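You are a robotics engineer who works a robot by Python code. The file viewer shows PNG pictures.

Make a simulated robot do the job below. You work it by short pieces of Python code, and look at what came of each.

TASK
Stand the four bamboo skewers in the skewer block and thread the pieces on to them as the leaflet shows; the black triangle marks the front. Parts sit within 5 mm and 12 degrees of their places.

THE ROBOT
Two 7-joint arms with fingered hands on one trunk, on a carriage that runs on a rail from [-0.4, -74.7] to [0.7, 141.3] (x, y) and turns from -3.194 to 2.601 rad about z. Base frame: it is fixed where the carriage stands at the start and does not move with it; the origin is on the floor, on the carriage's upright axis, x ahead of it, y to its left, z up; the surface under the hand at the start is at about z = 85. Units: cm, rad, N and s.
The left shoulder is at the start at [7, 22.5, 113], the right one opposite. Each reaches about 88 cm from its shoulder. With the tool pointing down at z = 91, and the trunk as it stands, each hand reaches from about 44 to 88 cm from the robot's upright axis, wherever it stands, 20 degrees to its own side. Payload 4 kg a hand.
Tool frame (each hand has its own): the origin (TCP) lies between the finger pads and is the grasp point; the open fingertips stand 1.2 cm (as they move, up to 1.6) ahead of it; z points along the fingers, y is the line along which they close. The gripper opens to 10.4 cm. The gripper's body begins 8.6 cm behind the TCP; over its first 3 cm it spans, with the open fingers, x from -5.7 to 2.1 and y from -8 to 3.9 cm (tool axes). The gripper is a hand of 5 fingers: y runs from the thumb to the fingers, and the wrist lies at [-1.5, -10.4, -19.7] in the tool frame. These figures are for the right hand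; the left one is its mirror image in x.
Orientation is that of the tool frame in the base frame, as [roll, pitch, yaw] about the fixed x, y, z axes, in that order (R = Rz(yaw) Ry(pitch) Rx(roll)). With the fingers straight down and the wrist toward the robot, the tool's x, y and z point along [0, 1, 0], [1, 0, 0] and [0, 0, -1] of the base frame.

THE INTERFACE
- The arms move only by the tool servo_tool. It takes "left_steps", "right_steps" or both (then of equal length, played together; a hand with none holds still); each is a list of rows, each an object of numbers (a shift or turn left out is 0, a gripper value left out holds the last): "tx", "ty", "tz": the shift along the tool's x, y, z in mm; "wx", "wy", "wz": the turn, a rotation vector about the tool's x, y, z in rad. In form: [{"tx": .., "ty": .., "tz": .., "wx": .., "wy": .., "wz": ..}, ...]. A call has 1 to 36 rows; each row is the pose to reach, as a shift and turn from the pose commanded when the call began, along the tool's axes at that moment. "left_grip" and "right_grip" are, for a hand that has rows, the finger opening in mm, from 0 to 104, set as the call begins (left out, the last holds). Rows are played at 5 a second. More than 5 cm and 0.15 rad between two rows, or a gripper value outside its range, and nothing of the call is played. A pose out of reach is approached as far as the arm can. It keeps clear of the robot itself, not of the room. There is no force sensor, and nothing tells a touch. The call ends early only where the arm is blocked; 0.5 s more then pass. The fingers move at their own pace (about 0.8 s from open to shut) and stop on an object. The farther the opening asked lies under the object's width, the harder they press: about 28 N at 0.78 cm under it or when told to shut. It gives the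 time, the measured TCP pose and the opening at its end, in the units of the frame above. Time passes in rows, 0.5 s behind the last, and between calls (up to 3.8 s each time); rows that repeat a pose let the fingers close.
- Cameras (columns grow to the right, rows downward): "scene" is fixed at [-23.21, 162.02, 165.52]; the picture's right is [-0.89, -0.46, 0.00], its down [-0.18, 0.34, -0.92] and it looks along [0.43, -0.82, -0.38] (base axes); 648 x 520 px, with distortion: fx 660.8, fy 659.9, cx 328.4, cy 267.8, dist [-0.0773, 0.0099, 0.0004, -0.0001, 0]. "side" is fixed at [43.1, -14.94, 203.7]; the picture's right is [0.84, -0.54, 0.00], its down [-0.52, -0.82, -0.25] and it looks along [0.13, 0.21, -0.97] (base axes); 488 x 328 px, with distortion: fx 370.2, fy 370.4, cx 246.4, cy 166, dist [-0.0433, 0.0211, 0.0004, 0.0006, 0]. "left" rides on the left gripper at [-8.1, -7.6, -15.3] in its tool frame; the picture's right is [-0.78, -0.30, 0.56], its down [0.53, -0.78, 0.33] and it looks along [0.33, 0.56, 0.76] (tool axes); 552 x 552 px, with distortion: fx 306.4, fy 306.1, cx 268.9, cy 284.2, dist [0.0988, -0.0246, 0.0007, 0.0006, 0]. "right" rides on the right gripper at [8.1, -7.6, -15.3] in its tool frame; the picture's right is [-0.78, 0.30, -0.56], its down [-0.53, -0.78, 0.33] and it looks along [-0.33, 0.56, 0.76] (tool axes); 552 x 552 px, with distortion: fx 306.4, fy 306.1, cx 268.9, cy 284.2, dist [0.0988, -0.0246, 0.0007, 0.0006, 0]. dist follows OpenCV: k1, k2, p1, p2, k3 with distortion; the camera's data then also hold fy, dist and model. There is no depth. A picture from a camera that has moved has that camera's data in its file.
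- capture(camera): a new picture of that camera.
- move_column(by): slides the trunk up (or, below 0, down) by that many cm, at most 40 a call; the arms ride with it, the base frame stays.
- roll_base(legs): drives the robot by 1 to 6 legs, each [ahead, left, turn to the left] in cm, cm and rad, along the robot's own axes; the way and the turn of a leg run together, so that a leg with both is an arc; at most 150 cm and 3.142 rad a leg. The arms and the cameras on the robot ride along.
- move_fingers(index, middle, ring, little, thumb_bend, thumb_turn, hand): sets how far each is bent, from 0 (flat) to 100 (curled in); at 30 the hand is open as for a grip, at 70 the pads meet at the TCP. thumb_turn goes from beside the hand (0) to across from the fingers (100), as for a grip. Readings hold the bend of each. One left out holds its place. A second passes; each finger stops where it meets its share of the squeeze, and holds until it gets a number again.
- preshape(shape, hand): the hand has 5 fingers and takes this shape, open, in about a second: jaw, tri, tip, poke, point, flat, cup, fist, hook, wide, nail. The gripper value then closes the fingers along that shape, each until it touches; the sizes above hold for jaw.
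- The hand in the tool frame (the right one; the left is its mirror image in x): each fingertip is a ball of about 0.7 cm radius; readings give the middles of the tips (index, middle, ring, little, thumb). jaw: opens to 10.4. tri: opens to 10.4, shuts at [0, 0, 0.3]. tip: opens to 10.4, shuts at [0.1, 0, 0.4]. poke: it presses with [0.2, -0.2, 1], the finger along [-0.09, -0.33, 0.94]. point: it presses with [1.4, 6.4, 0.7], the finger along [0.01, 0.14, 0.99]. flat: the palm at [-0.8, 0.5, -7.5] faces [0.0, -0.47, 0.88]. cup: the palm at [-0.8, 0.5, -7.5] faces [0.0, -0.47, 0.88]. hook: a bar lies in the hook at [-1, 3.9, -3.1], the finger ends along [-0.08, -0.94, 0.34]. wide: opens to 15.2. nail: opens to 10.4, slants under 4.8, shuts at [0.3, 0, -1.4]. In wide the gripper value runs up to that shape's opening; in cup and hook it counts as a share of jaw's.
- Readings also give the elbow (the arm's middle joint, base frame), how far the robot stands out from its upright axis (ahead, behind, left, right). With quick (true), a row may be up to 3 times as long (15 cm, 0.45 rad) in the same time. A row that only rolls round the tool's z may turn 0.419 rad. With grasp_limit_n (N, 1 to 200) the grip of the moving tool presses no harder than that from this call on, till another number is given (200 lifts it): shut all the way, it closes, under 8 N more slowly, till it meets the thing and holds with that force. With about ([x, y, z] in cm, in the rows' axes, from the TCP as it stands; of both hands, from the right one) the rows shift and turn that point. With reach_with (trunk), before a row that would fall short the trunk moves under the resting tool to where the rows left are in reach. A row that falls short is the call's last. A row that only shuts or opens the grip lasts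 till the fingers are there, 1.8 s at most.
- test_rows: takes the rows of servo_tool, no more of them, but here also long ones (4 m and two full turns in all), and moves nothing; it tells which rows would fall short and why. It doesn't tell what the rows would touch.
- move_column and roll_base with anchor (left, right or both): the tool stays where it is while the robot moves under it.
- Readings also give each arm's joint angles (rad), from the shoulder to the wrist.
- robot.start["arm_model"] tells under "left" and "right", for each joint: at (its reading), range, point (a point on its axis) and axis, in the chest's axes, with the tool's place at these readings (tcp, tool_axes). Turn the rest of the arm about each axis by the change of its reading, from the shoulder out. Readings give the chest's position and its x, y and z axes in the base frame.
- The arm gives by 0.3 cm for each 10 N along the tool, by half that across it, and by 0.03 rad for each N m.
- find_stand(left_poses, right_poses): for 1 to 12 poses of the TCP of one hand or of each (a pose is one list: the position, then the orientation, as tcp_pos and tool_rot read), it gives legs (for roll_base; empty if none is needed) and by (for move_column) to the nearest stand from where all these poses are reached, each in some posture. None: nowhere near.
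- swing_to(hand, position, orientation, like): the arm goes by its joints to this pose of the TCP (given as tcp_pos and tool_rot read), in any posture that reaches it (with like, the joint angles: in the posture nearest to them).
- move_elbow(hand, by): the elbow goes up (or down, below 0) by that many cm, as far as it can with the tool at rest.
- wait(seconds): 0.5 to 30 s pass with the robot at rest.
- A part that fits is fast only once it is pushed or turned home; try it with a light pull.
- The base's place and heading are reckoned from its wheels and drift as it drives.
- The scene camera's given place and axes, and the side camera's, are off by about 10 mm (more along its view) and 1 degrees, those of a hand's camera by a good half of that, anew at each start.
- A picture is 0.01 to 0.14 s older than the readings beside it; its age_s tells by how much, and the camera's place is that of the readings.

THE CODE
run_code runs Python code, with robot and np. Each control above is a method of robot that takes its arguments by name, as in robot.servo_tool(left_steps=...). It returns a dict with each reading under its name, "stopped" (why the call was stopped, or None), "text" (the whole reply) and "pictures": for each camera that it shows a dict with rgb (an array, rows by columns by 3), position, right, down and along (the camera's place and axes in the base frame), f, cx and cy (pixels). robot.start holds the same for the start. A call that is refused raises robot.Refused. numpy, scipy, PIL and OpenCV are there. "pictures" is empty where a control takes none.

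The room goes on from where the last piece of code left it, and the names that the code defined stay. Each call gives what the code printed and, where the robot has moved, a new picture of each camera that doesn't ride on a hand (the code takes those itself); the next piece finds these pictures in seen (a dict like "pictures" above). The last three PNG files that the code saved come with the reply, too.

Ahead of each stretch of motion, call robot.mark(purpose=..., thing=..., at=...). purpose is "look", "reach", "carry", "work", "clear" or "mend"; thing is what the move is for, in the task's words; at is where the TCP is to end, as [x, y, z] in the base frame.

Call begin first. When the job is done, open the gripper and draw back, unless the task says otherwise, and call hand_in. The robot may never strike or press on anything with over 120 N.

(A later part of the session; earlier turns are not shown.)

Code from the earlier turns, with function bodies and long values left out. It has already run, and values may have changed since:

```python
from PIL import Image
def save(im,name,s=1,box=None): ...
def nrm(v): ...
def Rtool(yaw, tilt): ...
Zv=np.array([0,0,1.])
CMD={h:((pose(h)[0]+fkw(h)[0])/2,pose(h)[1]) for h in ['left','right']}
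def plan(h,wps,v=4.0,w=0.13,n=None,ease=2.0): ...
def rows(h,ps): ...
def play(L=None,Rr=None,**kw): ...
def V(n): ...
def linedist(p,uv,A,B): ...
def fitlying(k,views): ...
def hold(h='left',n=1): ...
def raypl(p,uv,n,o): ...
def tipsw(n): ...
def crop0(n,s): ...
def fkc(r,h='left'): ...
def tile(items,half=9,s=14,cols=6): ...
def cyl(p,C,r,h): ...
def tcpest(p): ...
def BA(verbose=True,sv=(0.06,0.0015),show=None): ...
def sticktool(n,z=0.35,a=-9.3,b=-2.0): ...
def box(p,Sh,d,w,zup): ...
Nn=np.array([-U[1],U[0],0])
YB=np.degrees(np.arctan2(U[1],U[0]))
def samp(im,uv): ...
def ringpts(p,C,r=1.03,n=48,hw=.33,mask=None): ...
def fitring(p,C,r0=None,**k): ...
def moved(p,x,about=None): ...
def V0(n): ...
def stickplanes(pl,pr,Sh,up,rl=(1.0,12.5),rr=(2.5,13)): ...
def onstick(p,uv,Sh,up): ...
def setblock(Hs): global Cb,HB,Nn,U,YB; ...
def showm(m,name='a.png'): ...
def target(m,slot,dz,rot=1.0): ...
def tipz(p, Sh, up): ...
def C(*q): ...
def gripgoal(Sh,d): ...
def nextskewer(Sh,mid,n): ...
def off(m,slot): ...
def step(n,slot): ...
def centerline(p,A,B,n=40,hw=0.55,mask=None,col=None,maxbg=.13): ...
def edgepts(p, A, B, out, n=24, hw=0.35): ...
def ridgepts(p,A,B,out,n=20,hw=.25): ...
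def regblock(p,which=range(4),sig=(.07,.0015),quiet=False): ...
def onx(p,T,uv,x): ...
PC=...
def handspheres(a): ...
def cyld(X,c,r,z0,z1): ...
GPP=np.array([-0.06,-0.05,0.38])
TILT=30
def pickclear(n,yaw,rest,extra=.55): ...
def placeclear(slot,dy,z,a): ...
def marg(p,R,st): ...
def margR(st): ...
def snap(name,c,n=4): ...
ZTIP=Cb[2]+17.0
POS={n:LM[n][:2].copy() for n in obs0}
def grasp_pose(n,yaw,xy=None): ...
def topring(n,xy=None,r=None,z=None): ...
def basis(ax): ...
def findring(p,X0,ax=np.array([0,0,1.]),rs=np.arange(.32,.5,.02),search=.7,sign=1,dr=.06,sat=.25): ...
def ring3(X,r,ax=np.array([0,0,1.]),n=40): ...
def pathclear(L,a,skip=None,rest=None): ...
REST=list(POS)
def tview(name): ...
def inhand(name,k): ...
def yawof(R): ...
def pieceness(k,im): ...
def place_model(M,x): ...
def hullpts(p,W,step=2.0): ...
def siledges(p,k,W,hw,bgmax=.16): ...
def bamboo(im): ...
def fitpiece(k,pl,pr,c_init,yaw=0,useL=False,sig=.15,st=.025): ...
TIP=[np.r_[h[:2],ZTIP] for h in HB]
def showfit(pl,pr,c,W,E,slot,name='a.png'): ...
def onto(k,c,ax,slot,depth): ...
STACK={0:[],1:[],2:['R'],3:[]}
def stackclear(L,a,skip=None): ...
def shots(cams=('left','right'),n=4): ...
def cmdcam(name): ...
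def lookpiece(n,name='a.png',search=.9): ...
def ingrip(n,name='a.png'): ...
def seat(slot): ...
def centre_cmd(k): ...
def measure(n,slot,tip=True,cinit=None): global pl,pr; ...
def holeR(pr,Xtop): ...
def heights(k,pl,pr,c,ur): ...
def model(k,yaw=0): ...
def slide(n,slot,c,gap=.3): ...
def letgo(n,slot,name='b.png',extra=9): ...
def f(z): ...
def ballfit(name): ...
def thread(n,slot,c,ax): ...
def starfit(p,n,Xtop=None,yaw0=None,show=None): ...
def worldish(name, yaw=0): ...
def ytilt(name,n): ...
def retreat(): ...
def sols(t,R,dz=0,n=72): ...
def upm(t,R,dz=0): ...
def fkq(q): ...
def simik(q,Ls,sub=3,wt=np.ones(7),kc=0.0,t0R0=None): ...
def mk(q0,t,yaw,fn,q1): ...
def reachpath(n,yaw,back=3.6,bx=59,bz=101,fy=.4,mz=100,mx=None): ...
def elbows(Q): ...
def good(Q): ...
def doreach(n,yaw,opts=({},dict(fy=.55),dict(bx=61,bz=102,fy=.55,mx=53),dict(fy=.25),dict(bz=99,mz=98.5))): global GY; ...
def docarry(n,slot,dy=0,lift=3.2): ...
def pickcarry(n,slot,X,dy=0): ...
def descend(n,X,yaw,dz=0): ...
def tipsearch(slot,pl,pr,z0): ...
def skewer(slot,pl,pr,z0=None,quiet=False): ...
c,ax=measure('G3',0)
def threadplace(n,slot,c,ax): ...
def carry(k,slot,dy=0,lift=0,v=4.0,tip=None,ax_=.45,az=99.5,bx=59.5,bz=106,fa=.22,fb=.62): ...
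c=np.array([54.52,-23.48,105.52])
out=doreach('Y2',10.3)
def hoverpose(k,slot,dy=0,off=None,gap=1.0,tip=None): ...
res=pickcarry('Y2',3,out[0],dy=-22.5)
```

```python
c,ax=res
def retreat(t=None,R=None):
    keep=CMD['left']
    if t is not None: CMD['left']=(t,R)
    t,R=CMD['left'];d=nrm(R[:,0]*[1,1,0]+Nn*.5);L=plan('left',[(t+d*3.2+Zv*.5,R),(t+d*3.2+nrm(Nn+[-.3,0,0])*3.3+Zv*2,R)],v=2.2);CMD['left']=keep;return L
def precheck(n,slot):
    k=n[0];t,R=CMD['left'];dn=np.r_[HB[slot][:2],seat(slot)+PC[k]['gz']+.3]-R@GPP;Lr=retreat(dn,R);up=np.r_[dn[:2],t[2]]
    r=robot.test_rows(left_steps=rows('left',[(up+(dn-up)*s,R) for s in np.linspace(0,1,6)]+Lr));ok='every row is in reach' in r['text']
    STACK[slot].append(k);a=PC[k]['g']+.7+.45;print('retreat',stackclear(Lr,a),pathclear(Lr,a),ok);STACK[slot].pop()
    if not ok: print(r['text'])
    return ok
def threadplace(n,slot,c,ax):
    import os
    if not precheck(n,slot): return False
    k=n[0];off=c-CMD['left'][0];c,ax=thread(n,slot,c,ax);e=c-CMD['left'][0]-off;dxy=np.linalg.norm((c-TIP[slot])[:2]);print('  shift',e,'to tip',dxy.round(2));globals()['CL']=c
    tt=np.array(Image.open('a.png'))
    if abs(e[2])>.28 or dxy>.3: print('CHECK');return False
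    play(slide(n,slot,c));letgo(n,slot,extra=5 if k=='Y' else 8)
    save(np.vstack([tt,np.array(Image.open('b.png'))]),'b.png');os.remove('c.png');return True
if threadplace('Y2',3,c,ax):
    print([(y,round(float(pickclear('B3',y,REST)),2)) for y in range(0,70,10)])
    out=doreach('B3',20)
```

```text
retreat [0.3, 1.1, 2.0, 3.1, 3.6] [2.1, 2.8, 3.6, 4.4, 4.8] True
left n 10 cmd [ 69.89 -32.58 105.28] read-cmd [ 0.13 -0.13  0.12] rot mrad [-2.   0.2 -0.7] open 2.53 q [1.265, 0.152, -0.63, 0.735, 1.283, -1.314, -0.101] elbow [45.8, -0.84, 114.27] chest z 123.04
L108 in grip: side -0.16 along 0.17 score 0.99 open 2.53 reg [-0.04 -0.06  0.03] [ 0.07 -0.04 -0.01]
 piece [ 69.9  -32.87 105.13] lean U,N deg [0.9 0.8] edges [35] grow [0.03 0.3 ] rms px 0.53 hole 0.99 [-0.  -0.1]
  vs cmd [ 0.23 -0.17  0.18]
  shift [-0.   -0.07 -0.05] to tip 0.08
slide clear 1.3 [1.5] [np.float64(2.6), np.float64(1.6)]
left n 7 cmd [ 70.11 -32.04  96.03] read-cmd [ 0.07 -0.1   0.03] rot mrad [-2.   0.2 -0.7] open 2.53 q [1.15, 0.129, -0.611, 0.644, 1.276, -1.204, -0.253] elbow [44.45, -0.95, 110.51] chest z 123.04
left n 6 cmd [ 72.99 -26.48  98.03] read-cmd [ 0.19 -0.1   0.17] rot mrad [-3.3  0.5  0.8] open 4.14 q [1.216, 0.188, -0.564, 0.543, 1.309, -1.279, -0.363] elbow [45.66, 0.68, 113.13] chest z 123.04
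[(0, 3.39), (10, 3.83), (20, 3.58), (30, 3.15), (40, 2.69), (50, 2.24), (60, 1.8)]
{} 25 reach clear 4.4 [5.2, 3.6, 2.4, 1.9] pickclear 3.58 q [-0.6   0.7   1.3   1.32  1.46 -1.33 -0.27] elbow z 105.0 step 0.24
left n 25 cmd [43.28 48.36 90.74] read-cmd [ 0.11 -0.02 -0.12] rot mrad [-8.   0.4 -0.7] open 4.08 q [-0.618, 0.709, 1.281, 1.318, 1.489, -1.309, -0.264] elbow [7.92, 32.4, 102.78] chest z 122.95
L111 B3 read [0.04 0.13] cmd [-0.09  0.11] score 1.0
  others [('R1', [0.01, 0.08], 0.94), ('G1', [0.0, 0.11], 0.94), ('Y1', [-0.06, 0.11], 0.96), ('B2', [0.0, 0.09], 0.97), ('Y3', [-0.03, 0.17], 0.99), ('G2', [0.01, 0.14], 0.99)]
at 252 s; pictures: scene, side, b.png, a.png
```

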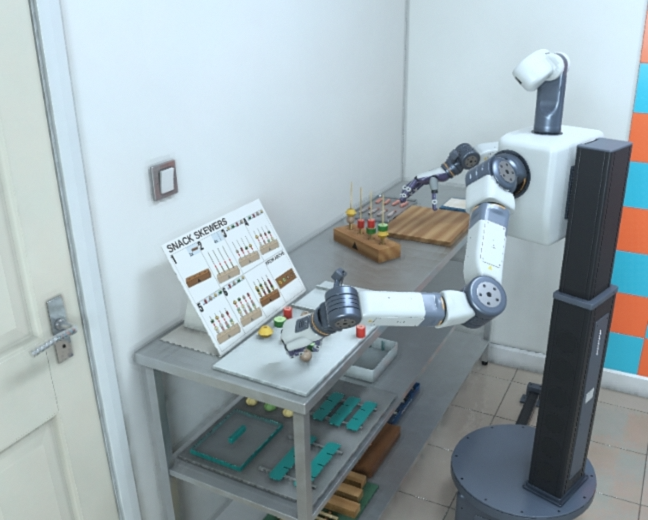

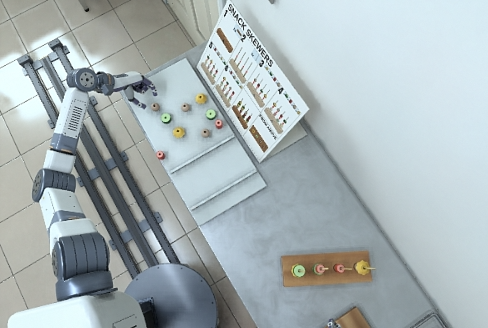

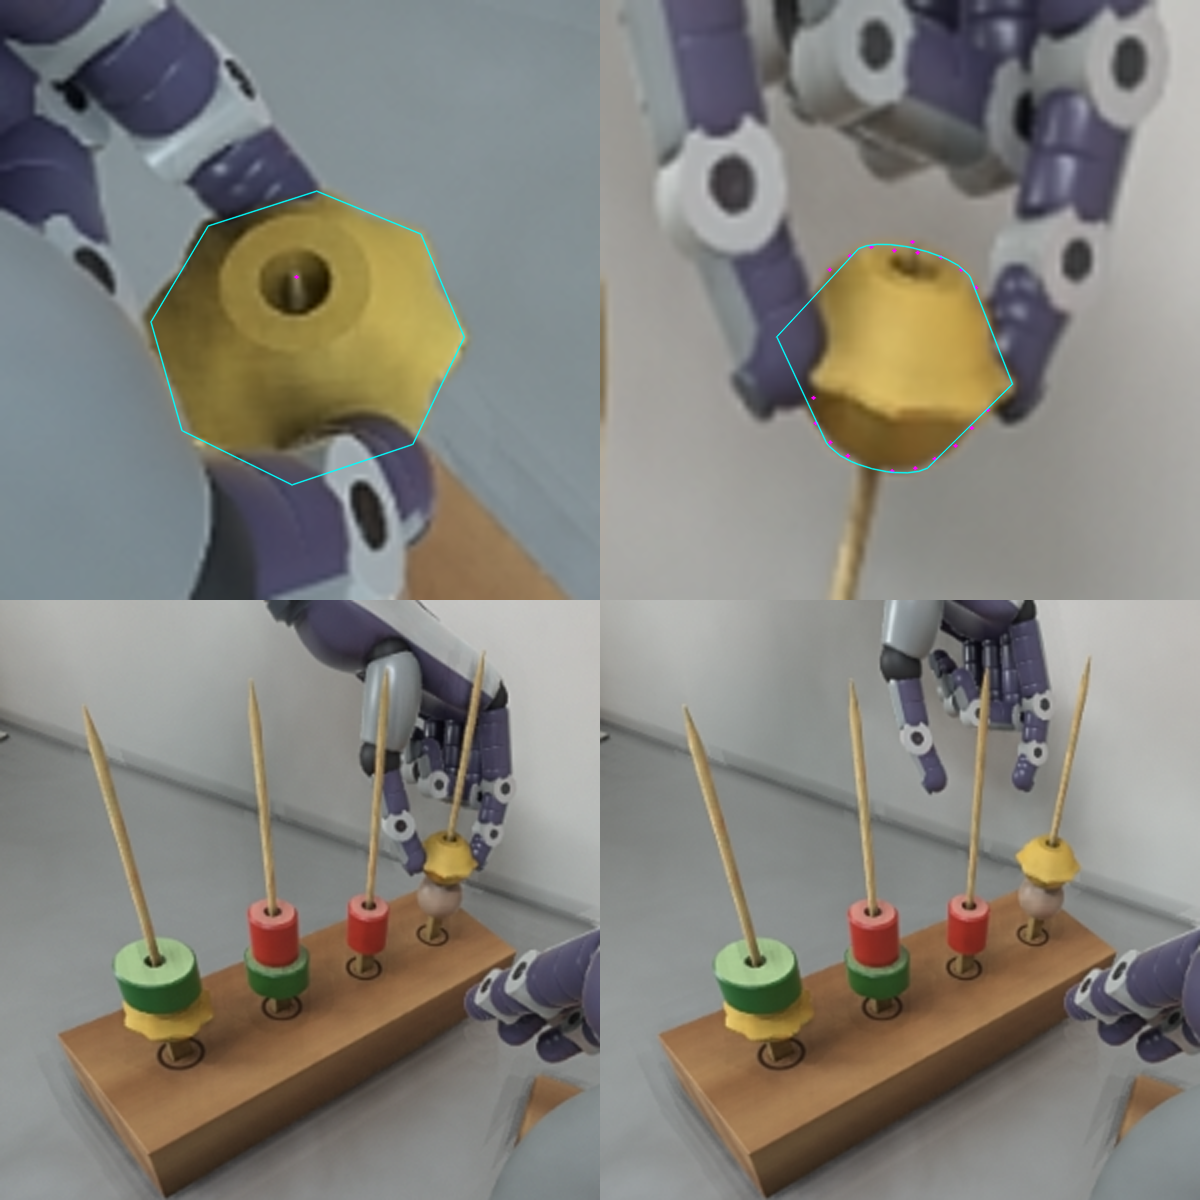

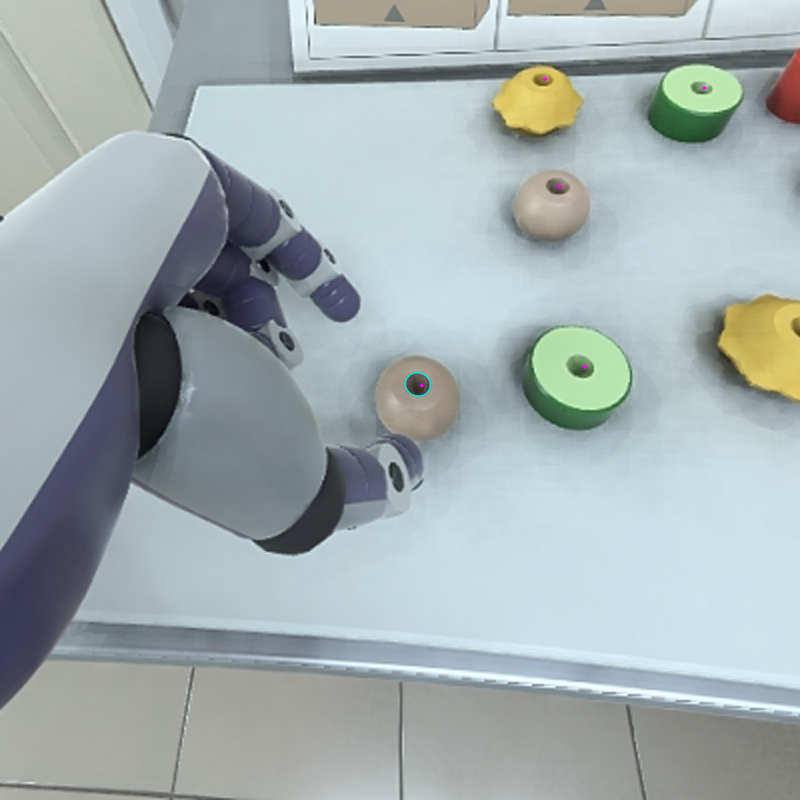

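```python
res=pickcarry('B3',2,out[0])
```

```text
clear [5.6, 5.0, 4.3, 3.9, 3.7]
left n 5 cmd [43.86 46.76 87.69] read-cmd [ 0.05 -0.21 -0.12] rot mrad [-8.   0.4 -0.7] open 4.08 q [-0.581, 0.658, 1.218, 1.339, 1.459, -1.258, -0.276] elbow [7.62, 31.02, 101.23] chest z 122.95
L112 in grip: side -0.09 along pinch 0.06 score 0.99 open 4.08 tips [0.03, 2.8, 0.4] [-0.05, -2.79, 0.3] tip z 1.232866345292976
left n 1 cmd [43.86 46.76 87.69] read-cmd [ 0.05 -0.19 -0.11] rot mrad [-8.   0.4 -0.7] open 2.22 q [-0.581, 0.66, 1.218, 1.339, 1.461, -1.258, -0.276] elbow [7.62, 31.02, 101.23] chest z 122.95
L113 in grip: side -0.07 along pinch 0.01 score 0.99 open 2.22 tips [-0.03, 1.74, 0.39] [-0.02, -1.85, 0.21] tip z 1.2428663452929811
{'az': 97, 'bz': 101, 'fa': 0.12, 'fb': 0.45} 24 clear [3.6, 4.2, 4.7, 5.8, 6.6] 3.1 piece [2.7, 2.9, 3.6, 5.2, 6.0, 6.9, 7.7] q [ 1.07  0.41 -0.62  1.44  1.04 -1.35  0.62] maxq2 1.13 elbow z 103.0
left n 24 cmd [ 66.28 -26.95 109.36] read-cmd [-0.04  0.08  0.29] rot mrad [-1.  -5.  -2.1] open 2.03 q [1.073, 0.408, -0.611, 1.447, 1.037, -1.356, 0.614] elbow [44.51, 8.44, 109.18] chest z 122.9
L114 in grip: side -0.07 along 0.00 score 0.98 open 2.03 reg [ 0.02 -0.13  0.01] [ 0.05 -0.05 -0.01]
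 tip 2 [ 64.78 -29.56 106.78] off U,N [ 0.01 -0.17] vs search [-0.   -0.02] [(40, 0.1, 0.0), (40, 0.04, -0.0)]
 piece [ 66.07 -27.13 109.26] lean U,N deg [-0.7  0.6] edges [36] grow [0.34 0.3 ] rms px 0.34 hole 0.98 [ 0.  -0.3]
  vs cmd [-0.05  0.01  0.23]
at 260 s; pictures: scene, side, b.png, a.png
```

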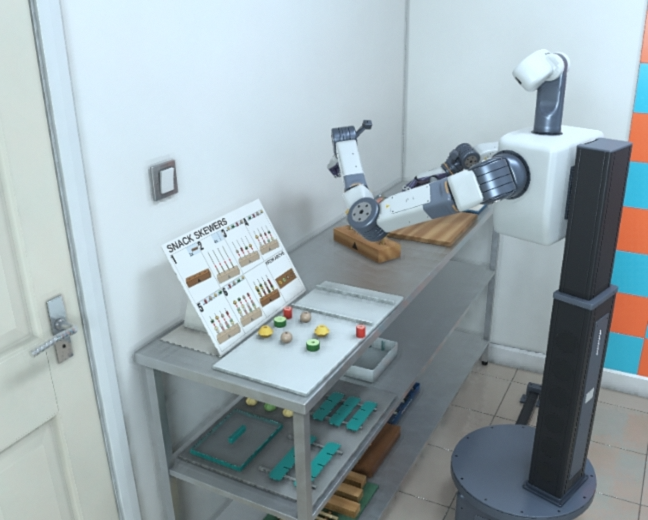

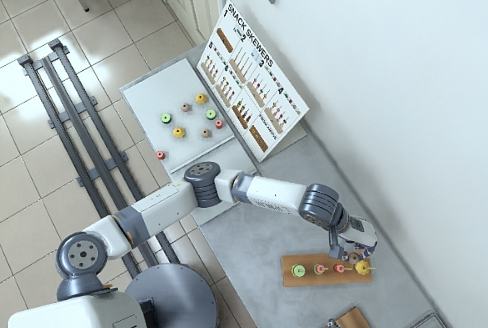

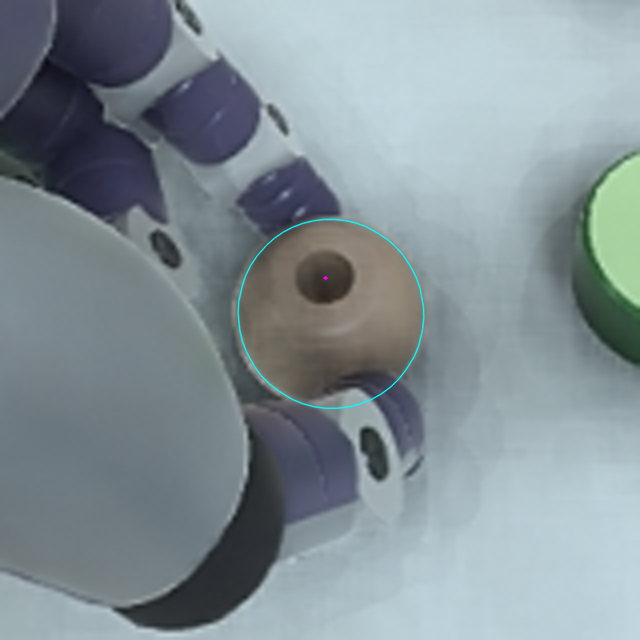

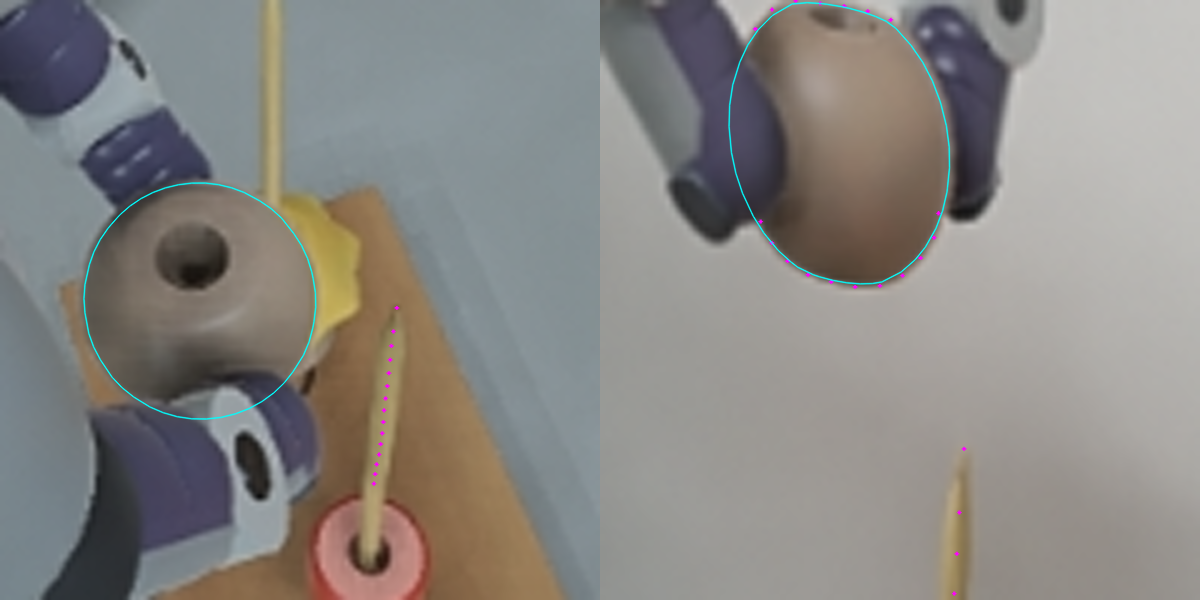

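```python
if threadplace('B3',2,*res):
    print([(y,round(float(pickclear('G2',y,REST)),2)) for y in range(0,70,10)])
    out=doreach('G2',25)
```

```text
retreat [0.4, 1.3, 2.7, 4.0, 4.6] [1.6, 2.5, 4.0, 5.1, 5.6] True
left n 10 cmd [ 64.98 -29.37 105.33] read-cmd [-0.06 -0.12  0.26] rot mrad [-1.  -5.  -2.1] open 2.03 q [1.002, 0.374, -0.646, 1.466, 0.972, -1.29, 0.642] elbow [43.6, 7.91, 106.8] chest z 122.9
L115 in grip: side -0.05 along 0.01 score 1.00 open 2.03 reg [-0.02 -0.05 -0.02] [ 0.07 -0.04 -0.01]
 piece [ 64.75 -29.55 105.14] lean U,N deg [-0.1  0.3] edges [28] grow [0.35 0.3 ] rms px 0.42 hole 1.0 [ 0.1 -0.1]
  vs cmd [-0.07  0.    0.14]
  shift [-0.03 -0.01 -0.09] to tip 0.04
slide clear 1.5 [0.7] [np.float64(2.0), np.float64(1.6), np.float64(1.9)]
left n 7 cmd [ 65.09 -29.23  96.32] read-cmd [-0.   -0.17  0.19] rot mrad [-0.1 -3.5 -2.1] open 2.03 q [0.859, 0.37, -0.668, 1.41, 0.929, -1.129, 0.557] elbow [41.27, 8.44, 102.86] chest z 122.9
left n 6 cmd [ 67.32 -23.2   98.32] read-cmd [-0.07 -0.1   0.31] rot mrad [-2.7 -6.  -1.1] open 3.59 q [0.862, 0.478, -0.595, 1.428, 1.042, -1.175, 0.464] elbow [41.04, 11.95, 104.39] chest z 122.9
[(0, 2.09), (10, 2.34), (20, 2.7), (30, 3.02), (40, 3.42), (50, 3.04), (60, 2.59)]
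{} 22 reach clear 5.6 [5.6, 4.0, 2.8, 2.3] pickclear 2.85 q [-0.68  0.59  1.21  1.62  1.4  -1.17  0.  ] elbow z 104.0 step 0.29
left n 22 cmd [44.22 42.76 90.53] read-cmd [-0.12 -0.24 -0.24] rot mrad [-2.9  3.  -2.4] open 4.24 q [-0.66, 0.579, 1.213, 1.618, 1.381, -1.189, 0.0] elbow [4.36, 30.17, 100.85] chest z 122.94
L118 G2 read [-0.04  0.12] cmd [0.1  0.26] score 0.99
  others [('R1', [-0.02, 0.06], 0.93), ('G1', [-0.05, 0.06], 0.95), ('B1', [-0.06, 0.08], 0.99), ('Y1', [-0.09, 0.06], 0.93), ('B2', [-0.06, 0.05], 0.97), ('Y3', [-0.08, 0.15], 1.0)]
at 271 s; pictures: scene, side, b.png, a.png
```

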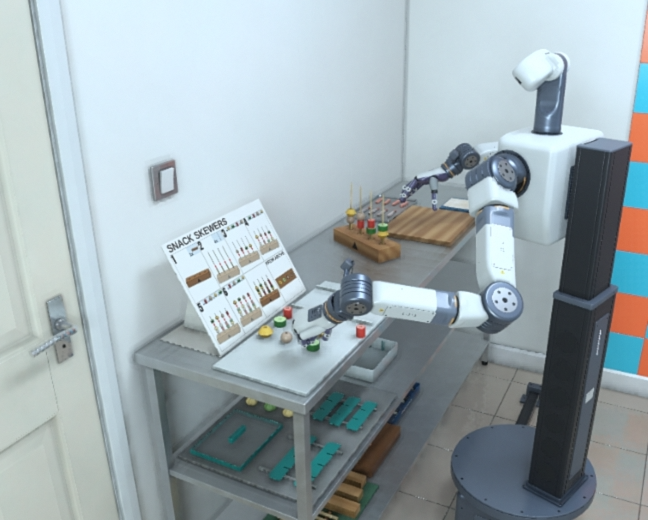

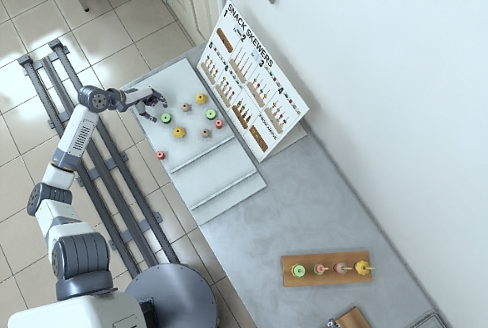

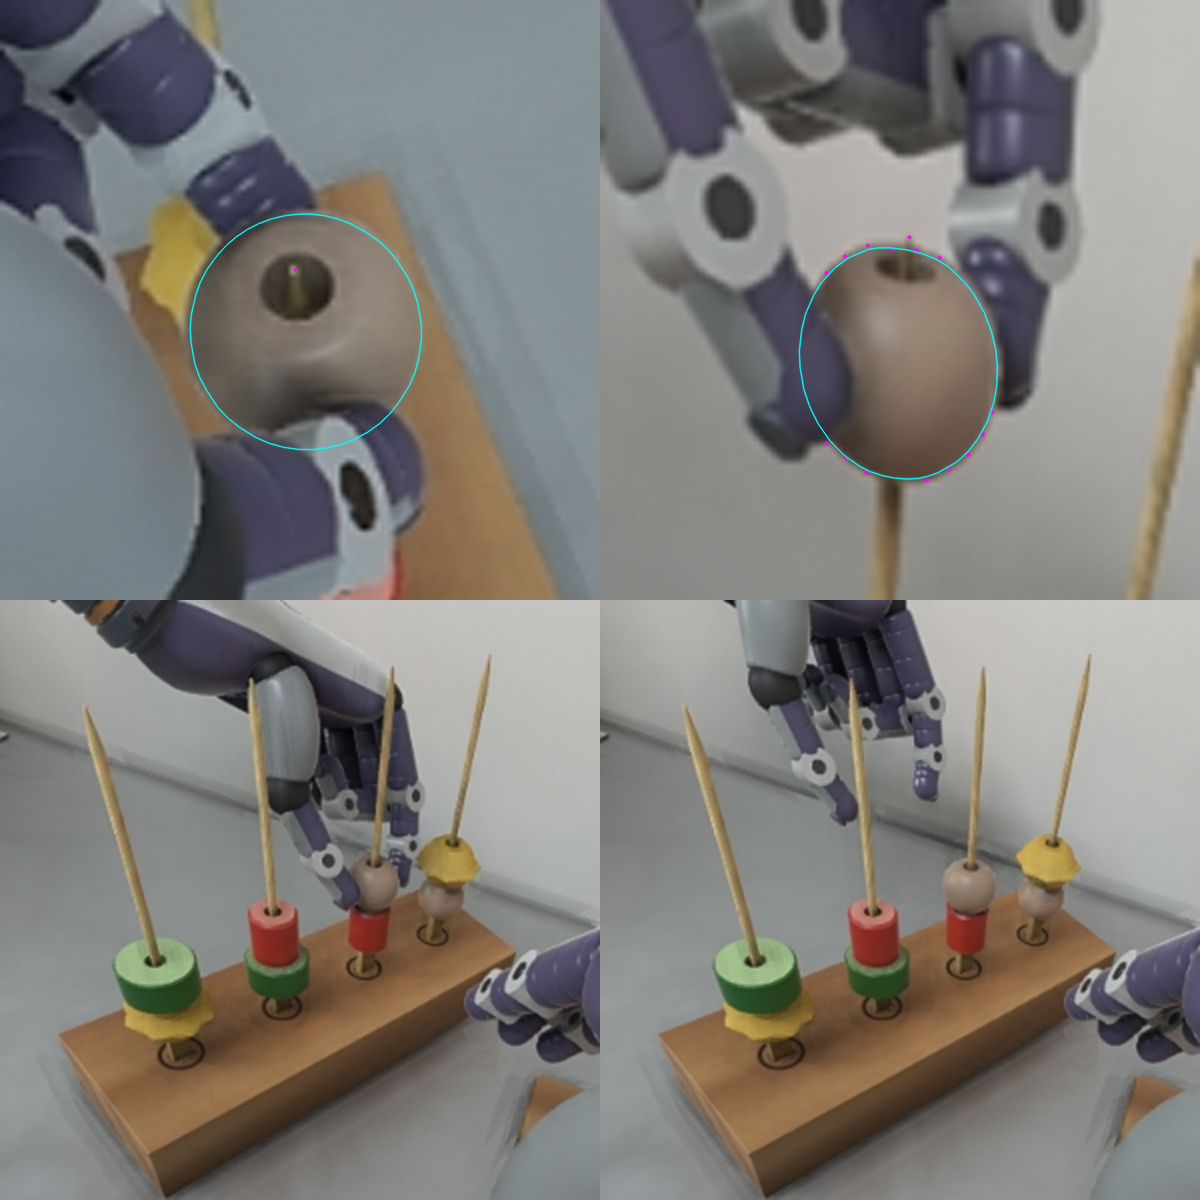

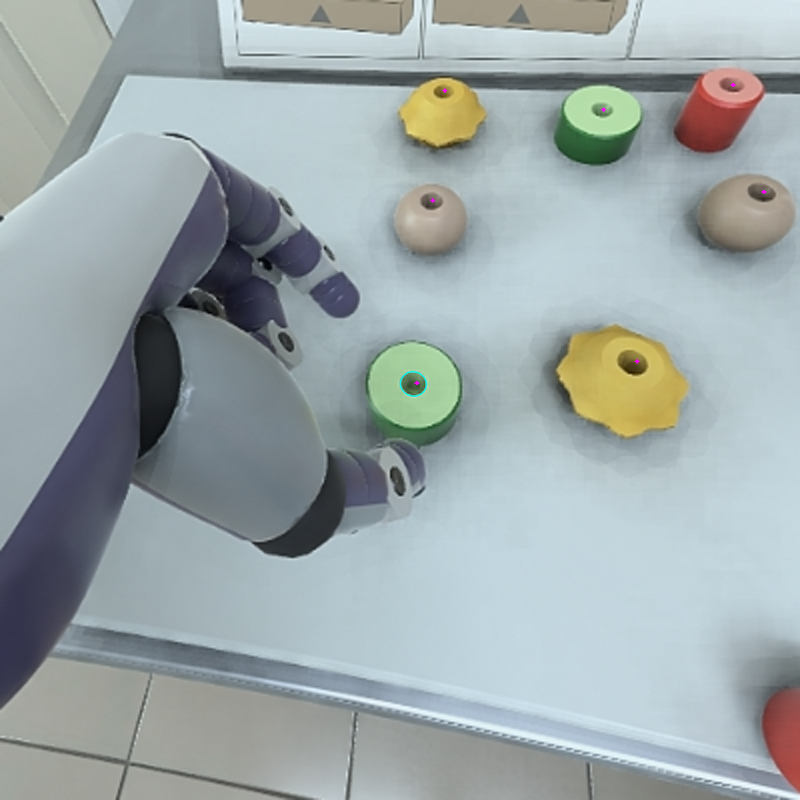

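```python
res=pickcarry('G2',3,out[0])
```

```text
clear [4.2, 3.7, 3.2, 2.9, 2.8]
left n 5 cmd [45.06 41.4  87.55] read-cmd [ 0.1  -0.27 -0.17] rot mrad [-0.6  5.1  1.1] open 4.24 q [-0.621, 0.552, 1.14, 1.609, 1.34, -1.134, -0.012] elbow [5.03, 28.78, 99.47] chest z 122.94
L119 in grip: side -0.07 along pinch -0.19 score 1.00 open 4.24 tips [-0.04, 2.92, 0.4] [0.0, -3.04, 0.31] tip z 1.0407714290874566
left n 1 cmd [45.06 41.4  87.55] read-cmd [ 0.1  -0.26 -0.16] rot mrad [-0.6  5.1  1.1] open 2.82 q [-0.621, 0.553, 1.14, 1.609, 1.34, -1.134, -0.012] elbow [5.03, 28.78, 99.47] chest z 122.94
L120 in grip: side -0.11 along pinch 0.09 score 1.00 open 2.82 tips [0.01, 2.16, 0.37] [0.01, -2.1, 0.22] tip z 1.0507714290874617
{'az': 97, 'bz': 101, 'fa': 0.12, 'fb': 0.45} 24 clear [3.3, 3.7, 4.4, 5.1, 6.7] 2.8 piece [3.6, 3.5, 3.5, 4.8, 6.3, 7.5, 8.3] q [ 1.19  0.28 -0.64  1.12  1.03 -1.27  0.47] maxq2 1.13 elbow z 106.0
left n 24 cmd [ 71.29 -30.33 109.15] read-cmd [-0.06 -0.27  0.24] rot mrad [-6.6 -2.9  3.5] open 2.8 q [1.185, 0.276, -0.635, 1.124, 1.028, -1.269, 0.478] elbow [45.77, 3.89, 111.84] chest z 123.1
L121 in grip: side -0.12 along 0.09 score 0.96 open 2.8 reg [-0.01 -0.02  0.  ] [ 0.06 -0.04 -0.01]
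 tip 3 [ 69.87 -32.8  106.78] off U,N [ 0.   -0.53] vs search [-0.03  0.04] [(26, 0.05, 0.0), (40, 0.03, 0.0)]
 piece [ 71.19 -30.75 108.94] lean U,N deg [0.2 0. ] edges [21] grow [0.28 0.3 ] rms px 0.21 hole 0.96 [-0.  -0.1]
  vs cmd [ 0.06 -0.23  0.26]
at 280 s; pictures: scene, side, b.png, a.png
```

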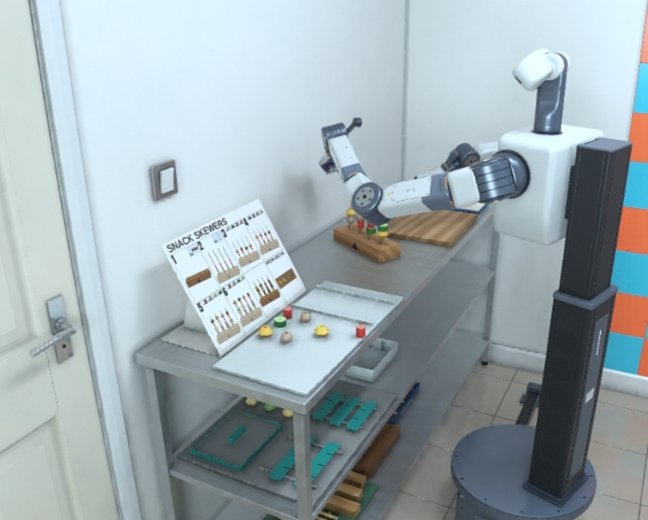

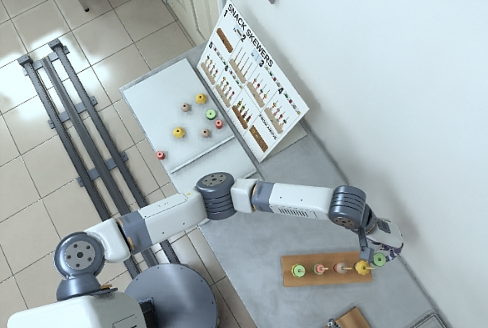

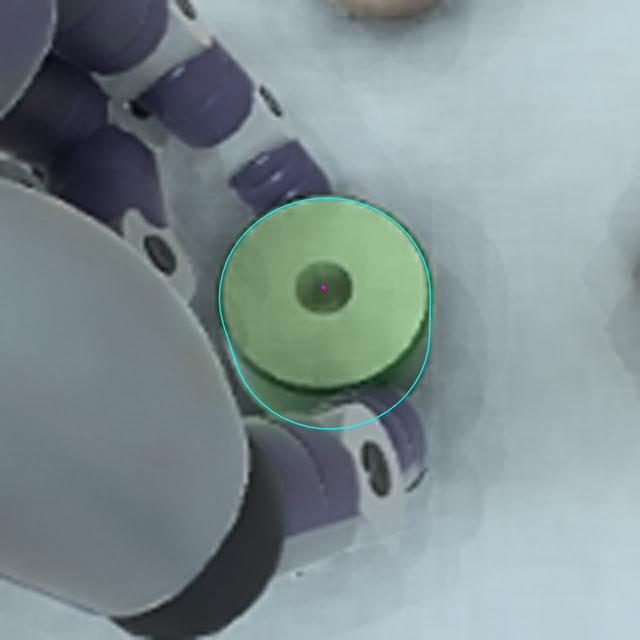

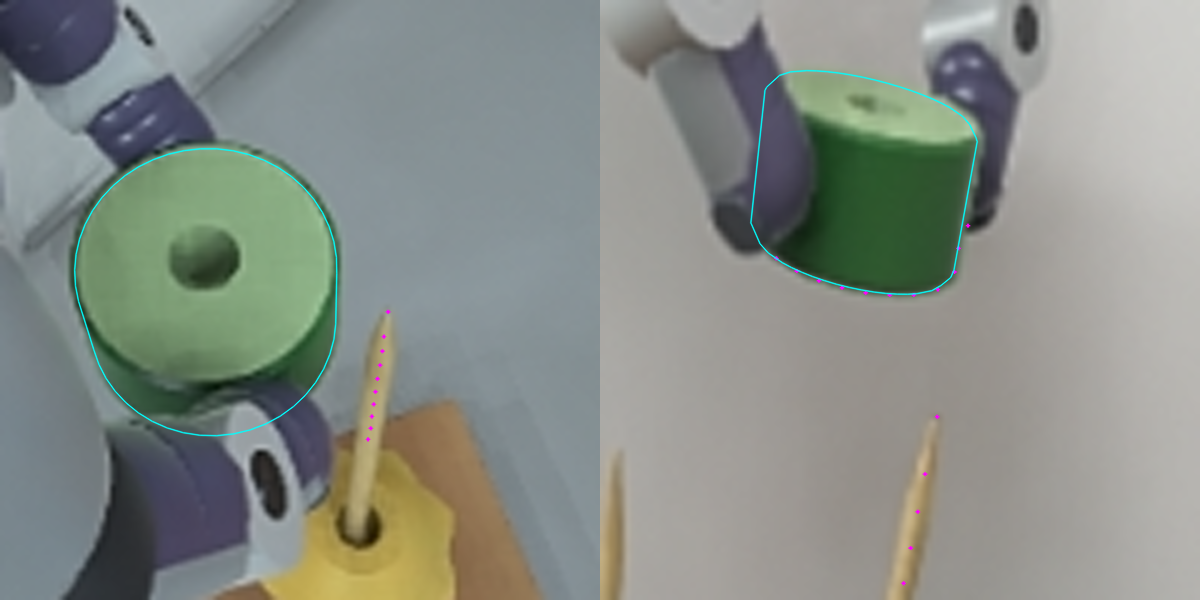

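```python
if threadplace('G2',3,*res):
    print([(y,round(float(pickclear('Y1',y,REST)),2)) for y in (-23.7,21.3,66.3)],[(y,round(float(pickclear('B2',y,REST)),2)) for y in range(0,70,10)])
```

```text
retreat [0.4, 1.2, 2.7, 3.9, 4.5] [1.8, 2.6, 4.1, 5.2, 5.6] True
left n 9 cmd [ 69.97 -32.38 105.79] read-cmd [-0.03 -0.1   0.21] rot mrad [-6.6 -2.9  3.5] open 2.73 q [1.122, 0.253, -0.656, 1.155, 0.983, -1.216, 0.508] elbow [44.75, 3.07, 109.93] chest z 123.1
L122 in grip: side -0.11 along 0.08 score 0.99 open 2.73 reg [-0.06 -0.03  0.  ] [ 0.06 -0.04 -0.01]
 piece [ 69.92 -32.68 105.52] lean U,N deg [ 0.2 -0.3] edges [21] grow [0.28 0.3 ] rms px 0.37 hole 0.99 [-0.   0.1]
  vs cmd [ 0.11 -0.11  0.2 ]
  shift [ 0.05  0.12 -0.06] to tip 0.13
slide clear 1.5 [1.4] [np.float64(1.9), np.float64(1.6)]
left n 6 cmd [ 70.17 -32.03  98.34] read-cmd [ 0.11 -0.13  0.29] rot mrad [-6.6 -2.9  3.5] open 2.73 q [1.009, 0.251, -0.66, 1.114, 0.967, -1.098, 0.429] elbow [43.45, 3.8, 106.63] chest z 123.1
left n 6 cmd [ 72.4  -26.   100.34] read-cmd [ 0.07 -0.1   0.3 ] rot mrad [-6.6 -2.9  3.5] open 3.99 q [1.025, 0.361, -0.62, 1.133, 1.072, -1.148, 0.347] elbow [44.1, 7.15, 107.56] chest z 123.12
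[(-23.7, 1.45), (21.3, 0.59), (66.3, 0.56)] [(0, 0.57), (10, 0.83), (20, 1.18), (30, 1.51), (40, 1.9), (50, 2.34), (60, 2.81)]
at 286 s; pictures: scene, side, a.png, b.png
```

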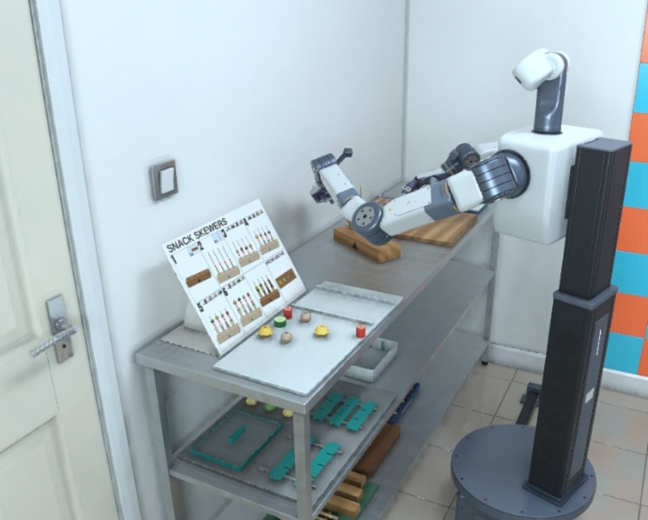

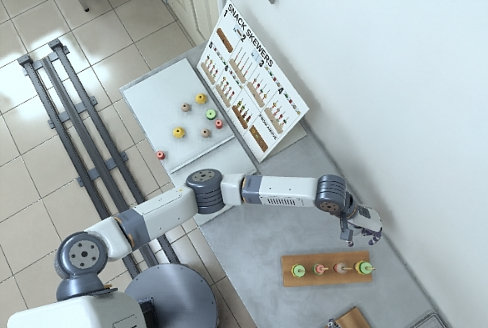

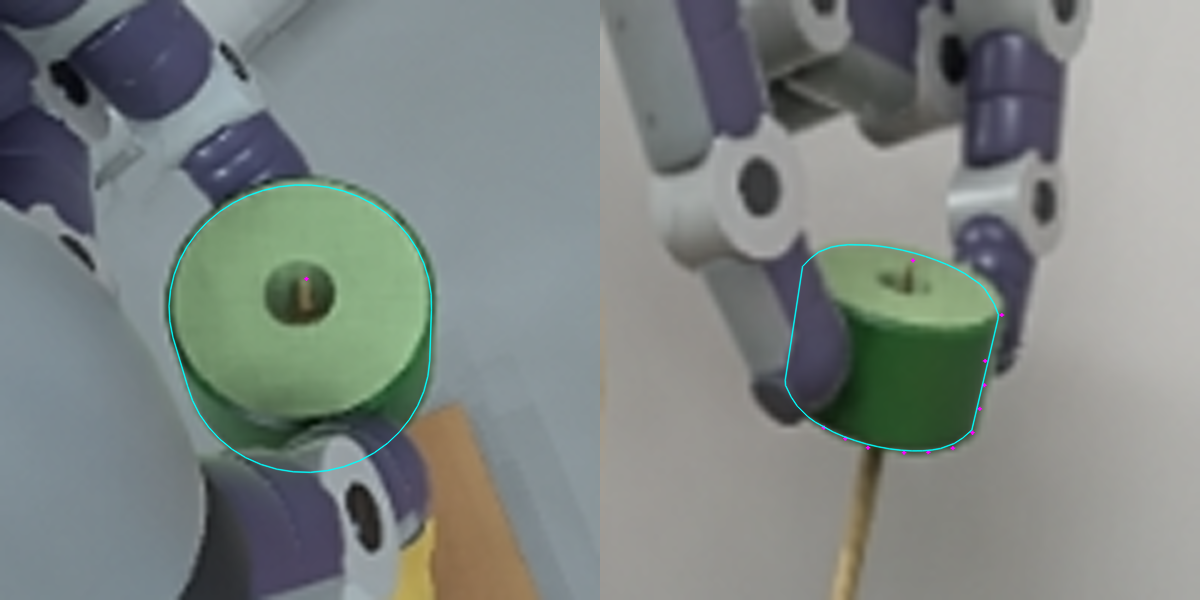

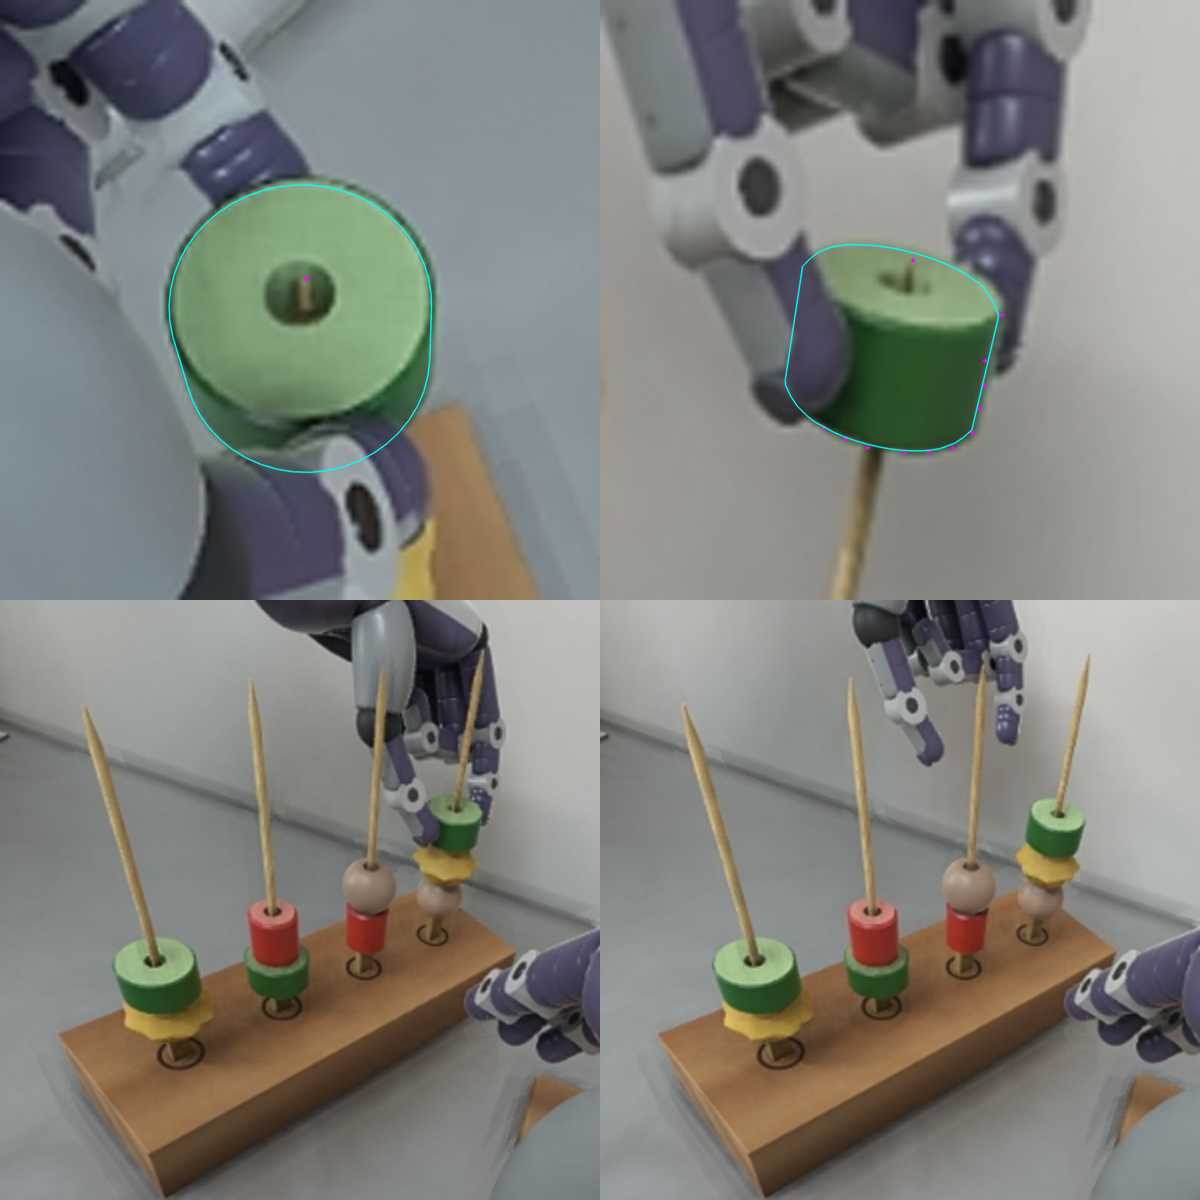

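```python
print([(y,round(float(pickclear('Y3',y,REST)),2)) for y in (-23.4,21.6,66.6)])
out=doreach('Y3',21.6)
if out and out[2]>.85 and np.linalg.norm(out[0][:2]-POS['Y3'])<.4:
    Image.open('a.png').save('c.png');res=pickcarry('Y3',2,out[0],dy=-22.5)
```

```text
[(-23.4, 1.08), (21.6, 3.67), (66.6, 3.56)]
{'fy': 0.25} 22 reach clear 5.4 [5.0, 3.4, 2.2, 1.7] pickclear 3.67 q [-0.71  0.55  1.12  1.8   1.35 -1.12  0.12] elbow z 106.0 step 0.3
left n 22 cmd [45.51 35.98 90.79] read-cmd [-0.02 -0.01 -0.14] rot mrad [-3.4 -0.8 -0.1] open 4.71 q [-0.658, 0.532, 1.131, 1.81, 1.321, -1.171, 0.117] elbow [3.47, 28.75, 100.45] chest z 123.0
L125 Y3 read [0.05 0.1 ] cmd [-0.01  0.1 ] score 0.99
  others [('R1', [0.09, 0.05], 0.95), ('G1', [0.08, 0.02], 0.96), ('B1', [0.08, 0.09], 0.98), ('Y1', [0.04, 0.03], 0.93), ('B2', [-0.26, 0.0], 0.4), ('R3', [-0.06, 0.07], 1.0)]
clear [3.9, 3.7, 3.5, 3.5, 3.5]
left n 5 cmd [46.26 34.37 87.75] read-cmd [-0.05 -0.23 -0.06] rot mrad [-4.   0.8 -0.1] open 4.71 q [-0.625, 0.497, 1.047, 1.803, 1.267, -1.112, 0.108] elbow [3.72, 27.65, 98.64] chest z 123.0
L126 in grip: side -0.14 along pinch -0.06 score 1.00 open 4.71 tips [-0.02, 3.12, 0.36] [-0.04, -3.24, 0.28] tip z 1.3518481882288569
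left n 1 cmd [46.26 34.37 87.75] read-cmd [-0.06 -0.21 -0.02] rot mrad [-3.4 -0.8 -0.1] open 2.21 q [-0.625, 0.497, 1.049, 1.803, 1.267, -1.112, 0.108] elbow [3.51, 27.68, 98.83] chest z 123.0
L127 in grip: side -0.18 along pinch -0.13 score 1.00 open 2.21 tips [-0.01, 1.83, 0.49] [0.04, -2.08, 0.32] tip z 1.3917607101878104
grip doubtful
at 294 s; pictures: scene, side, c.png, a.png, b.png
```

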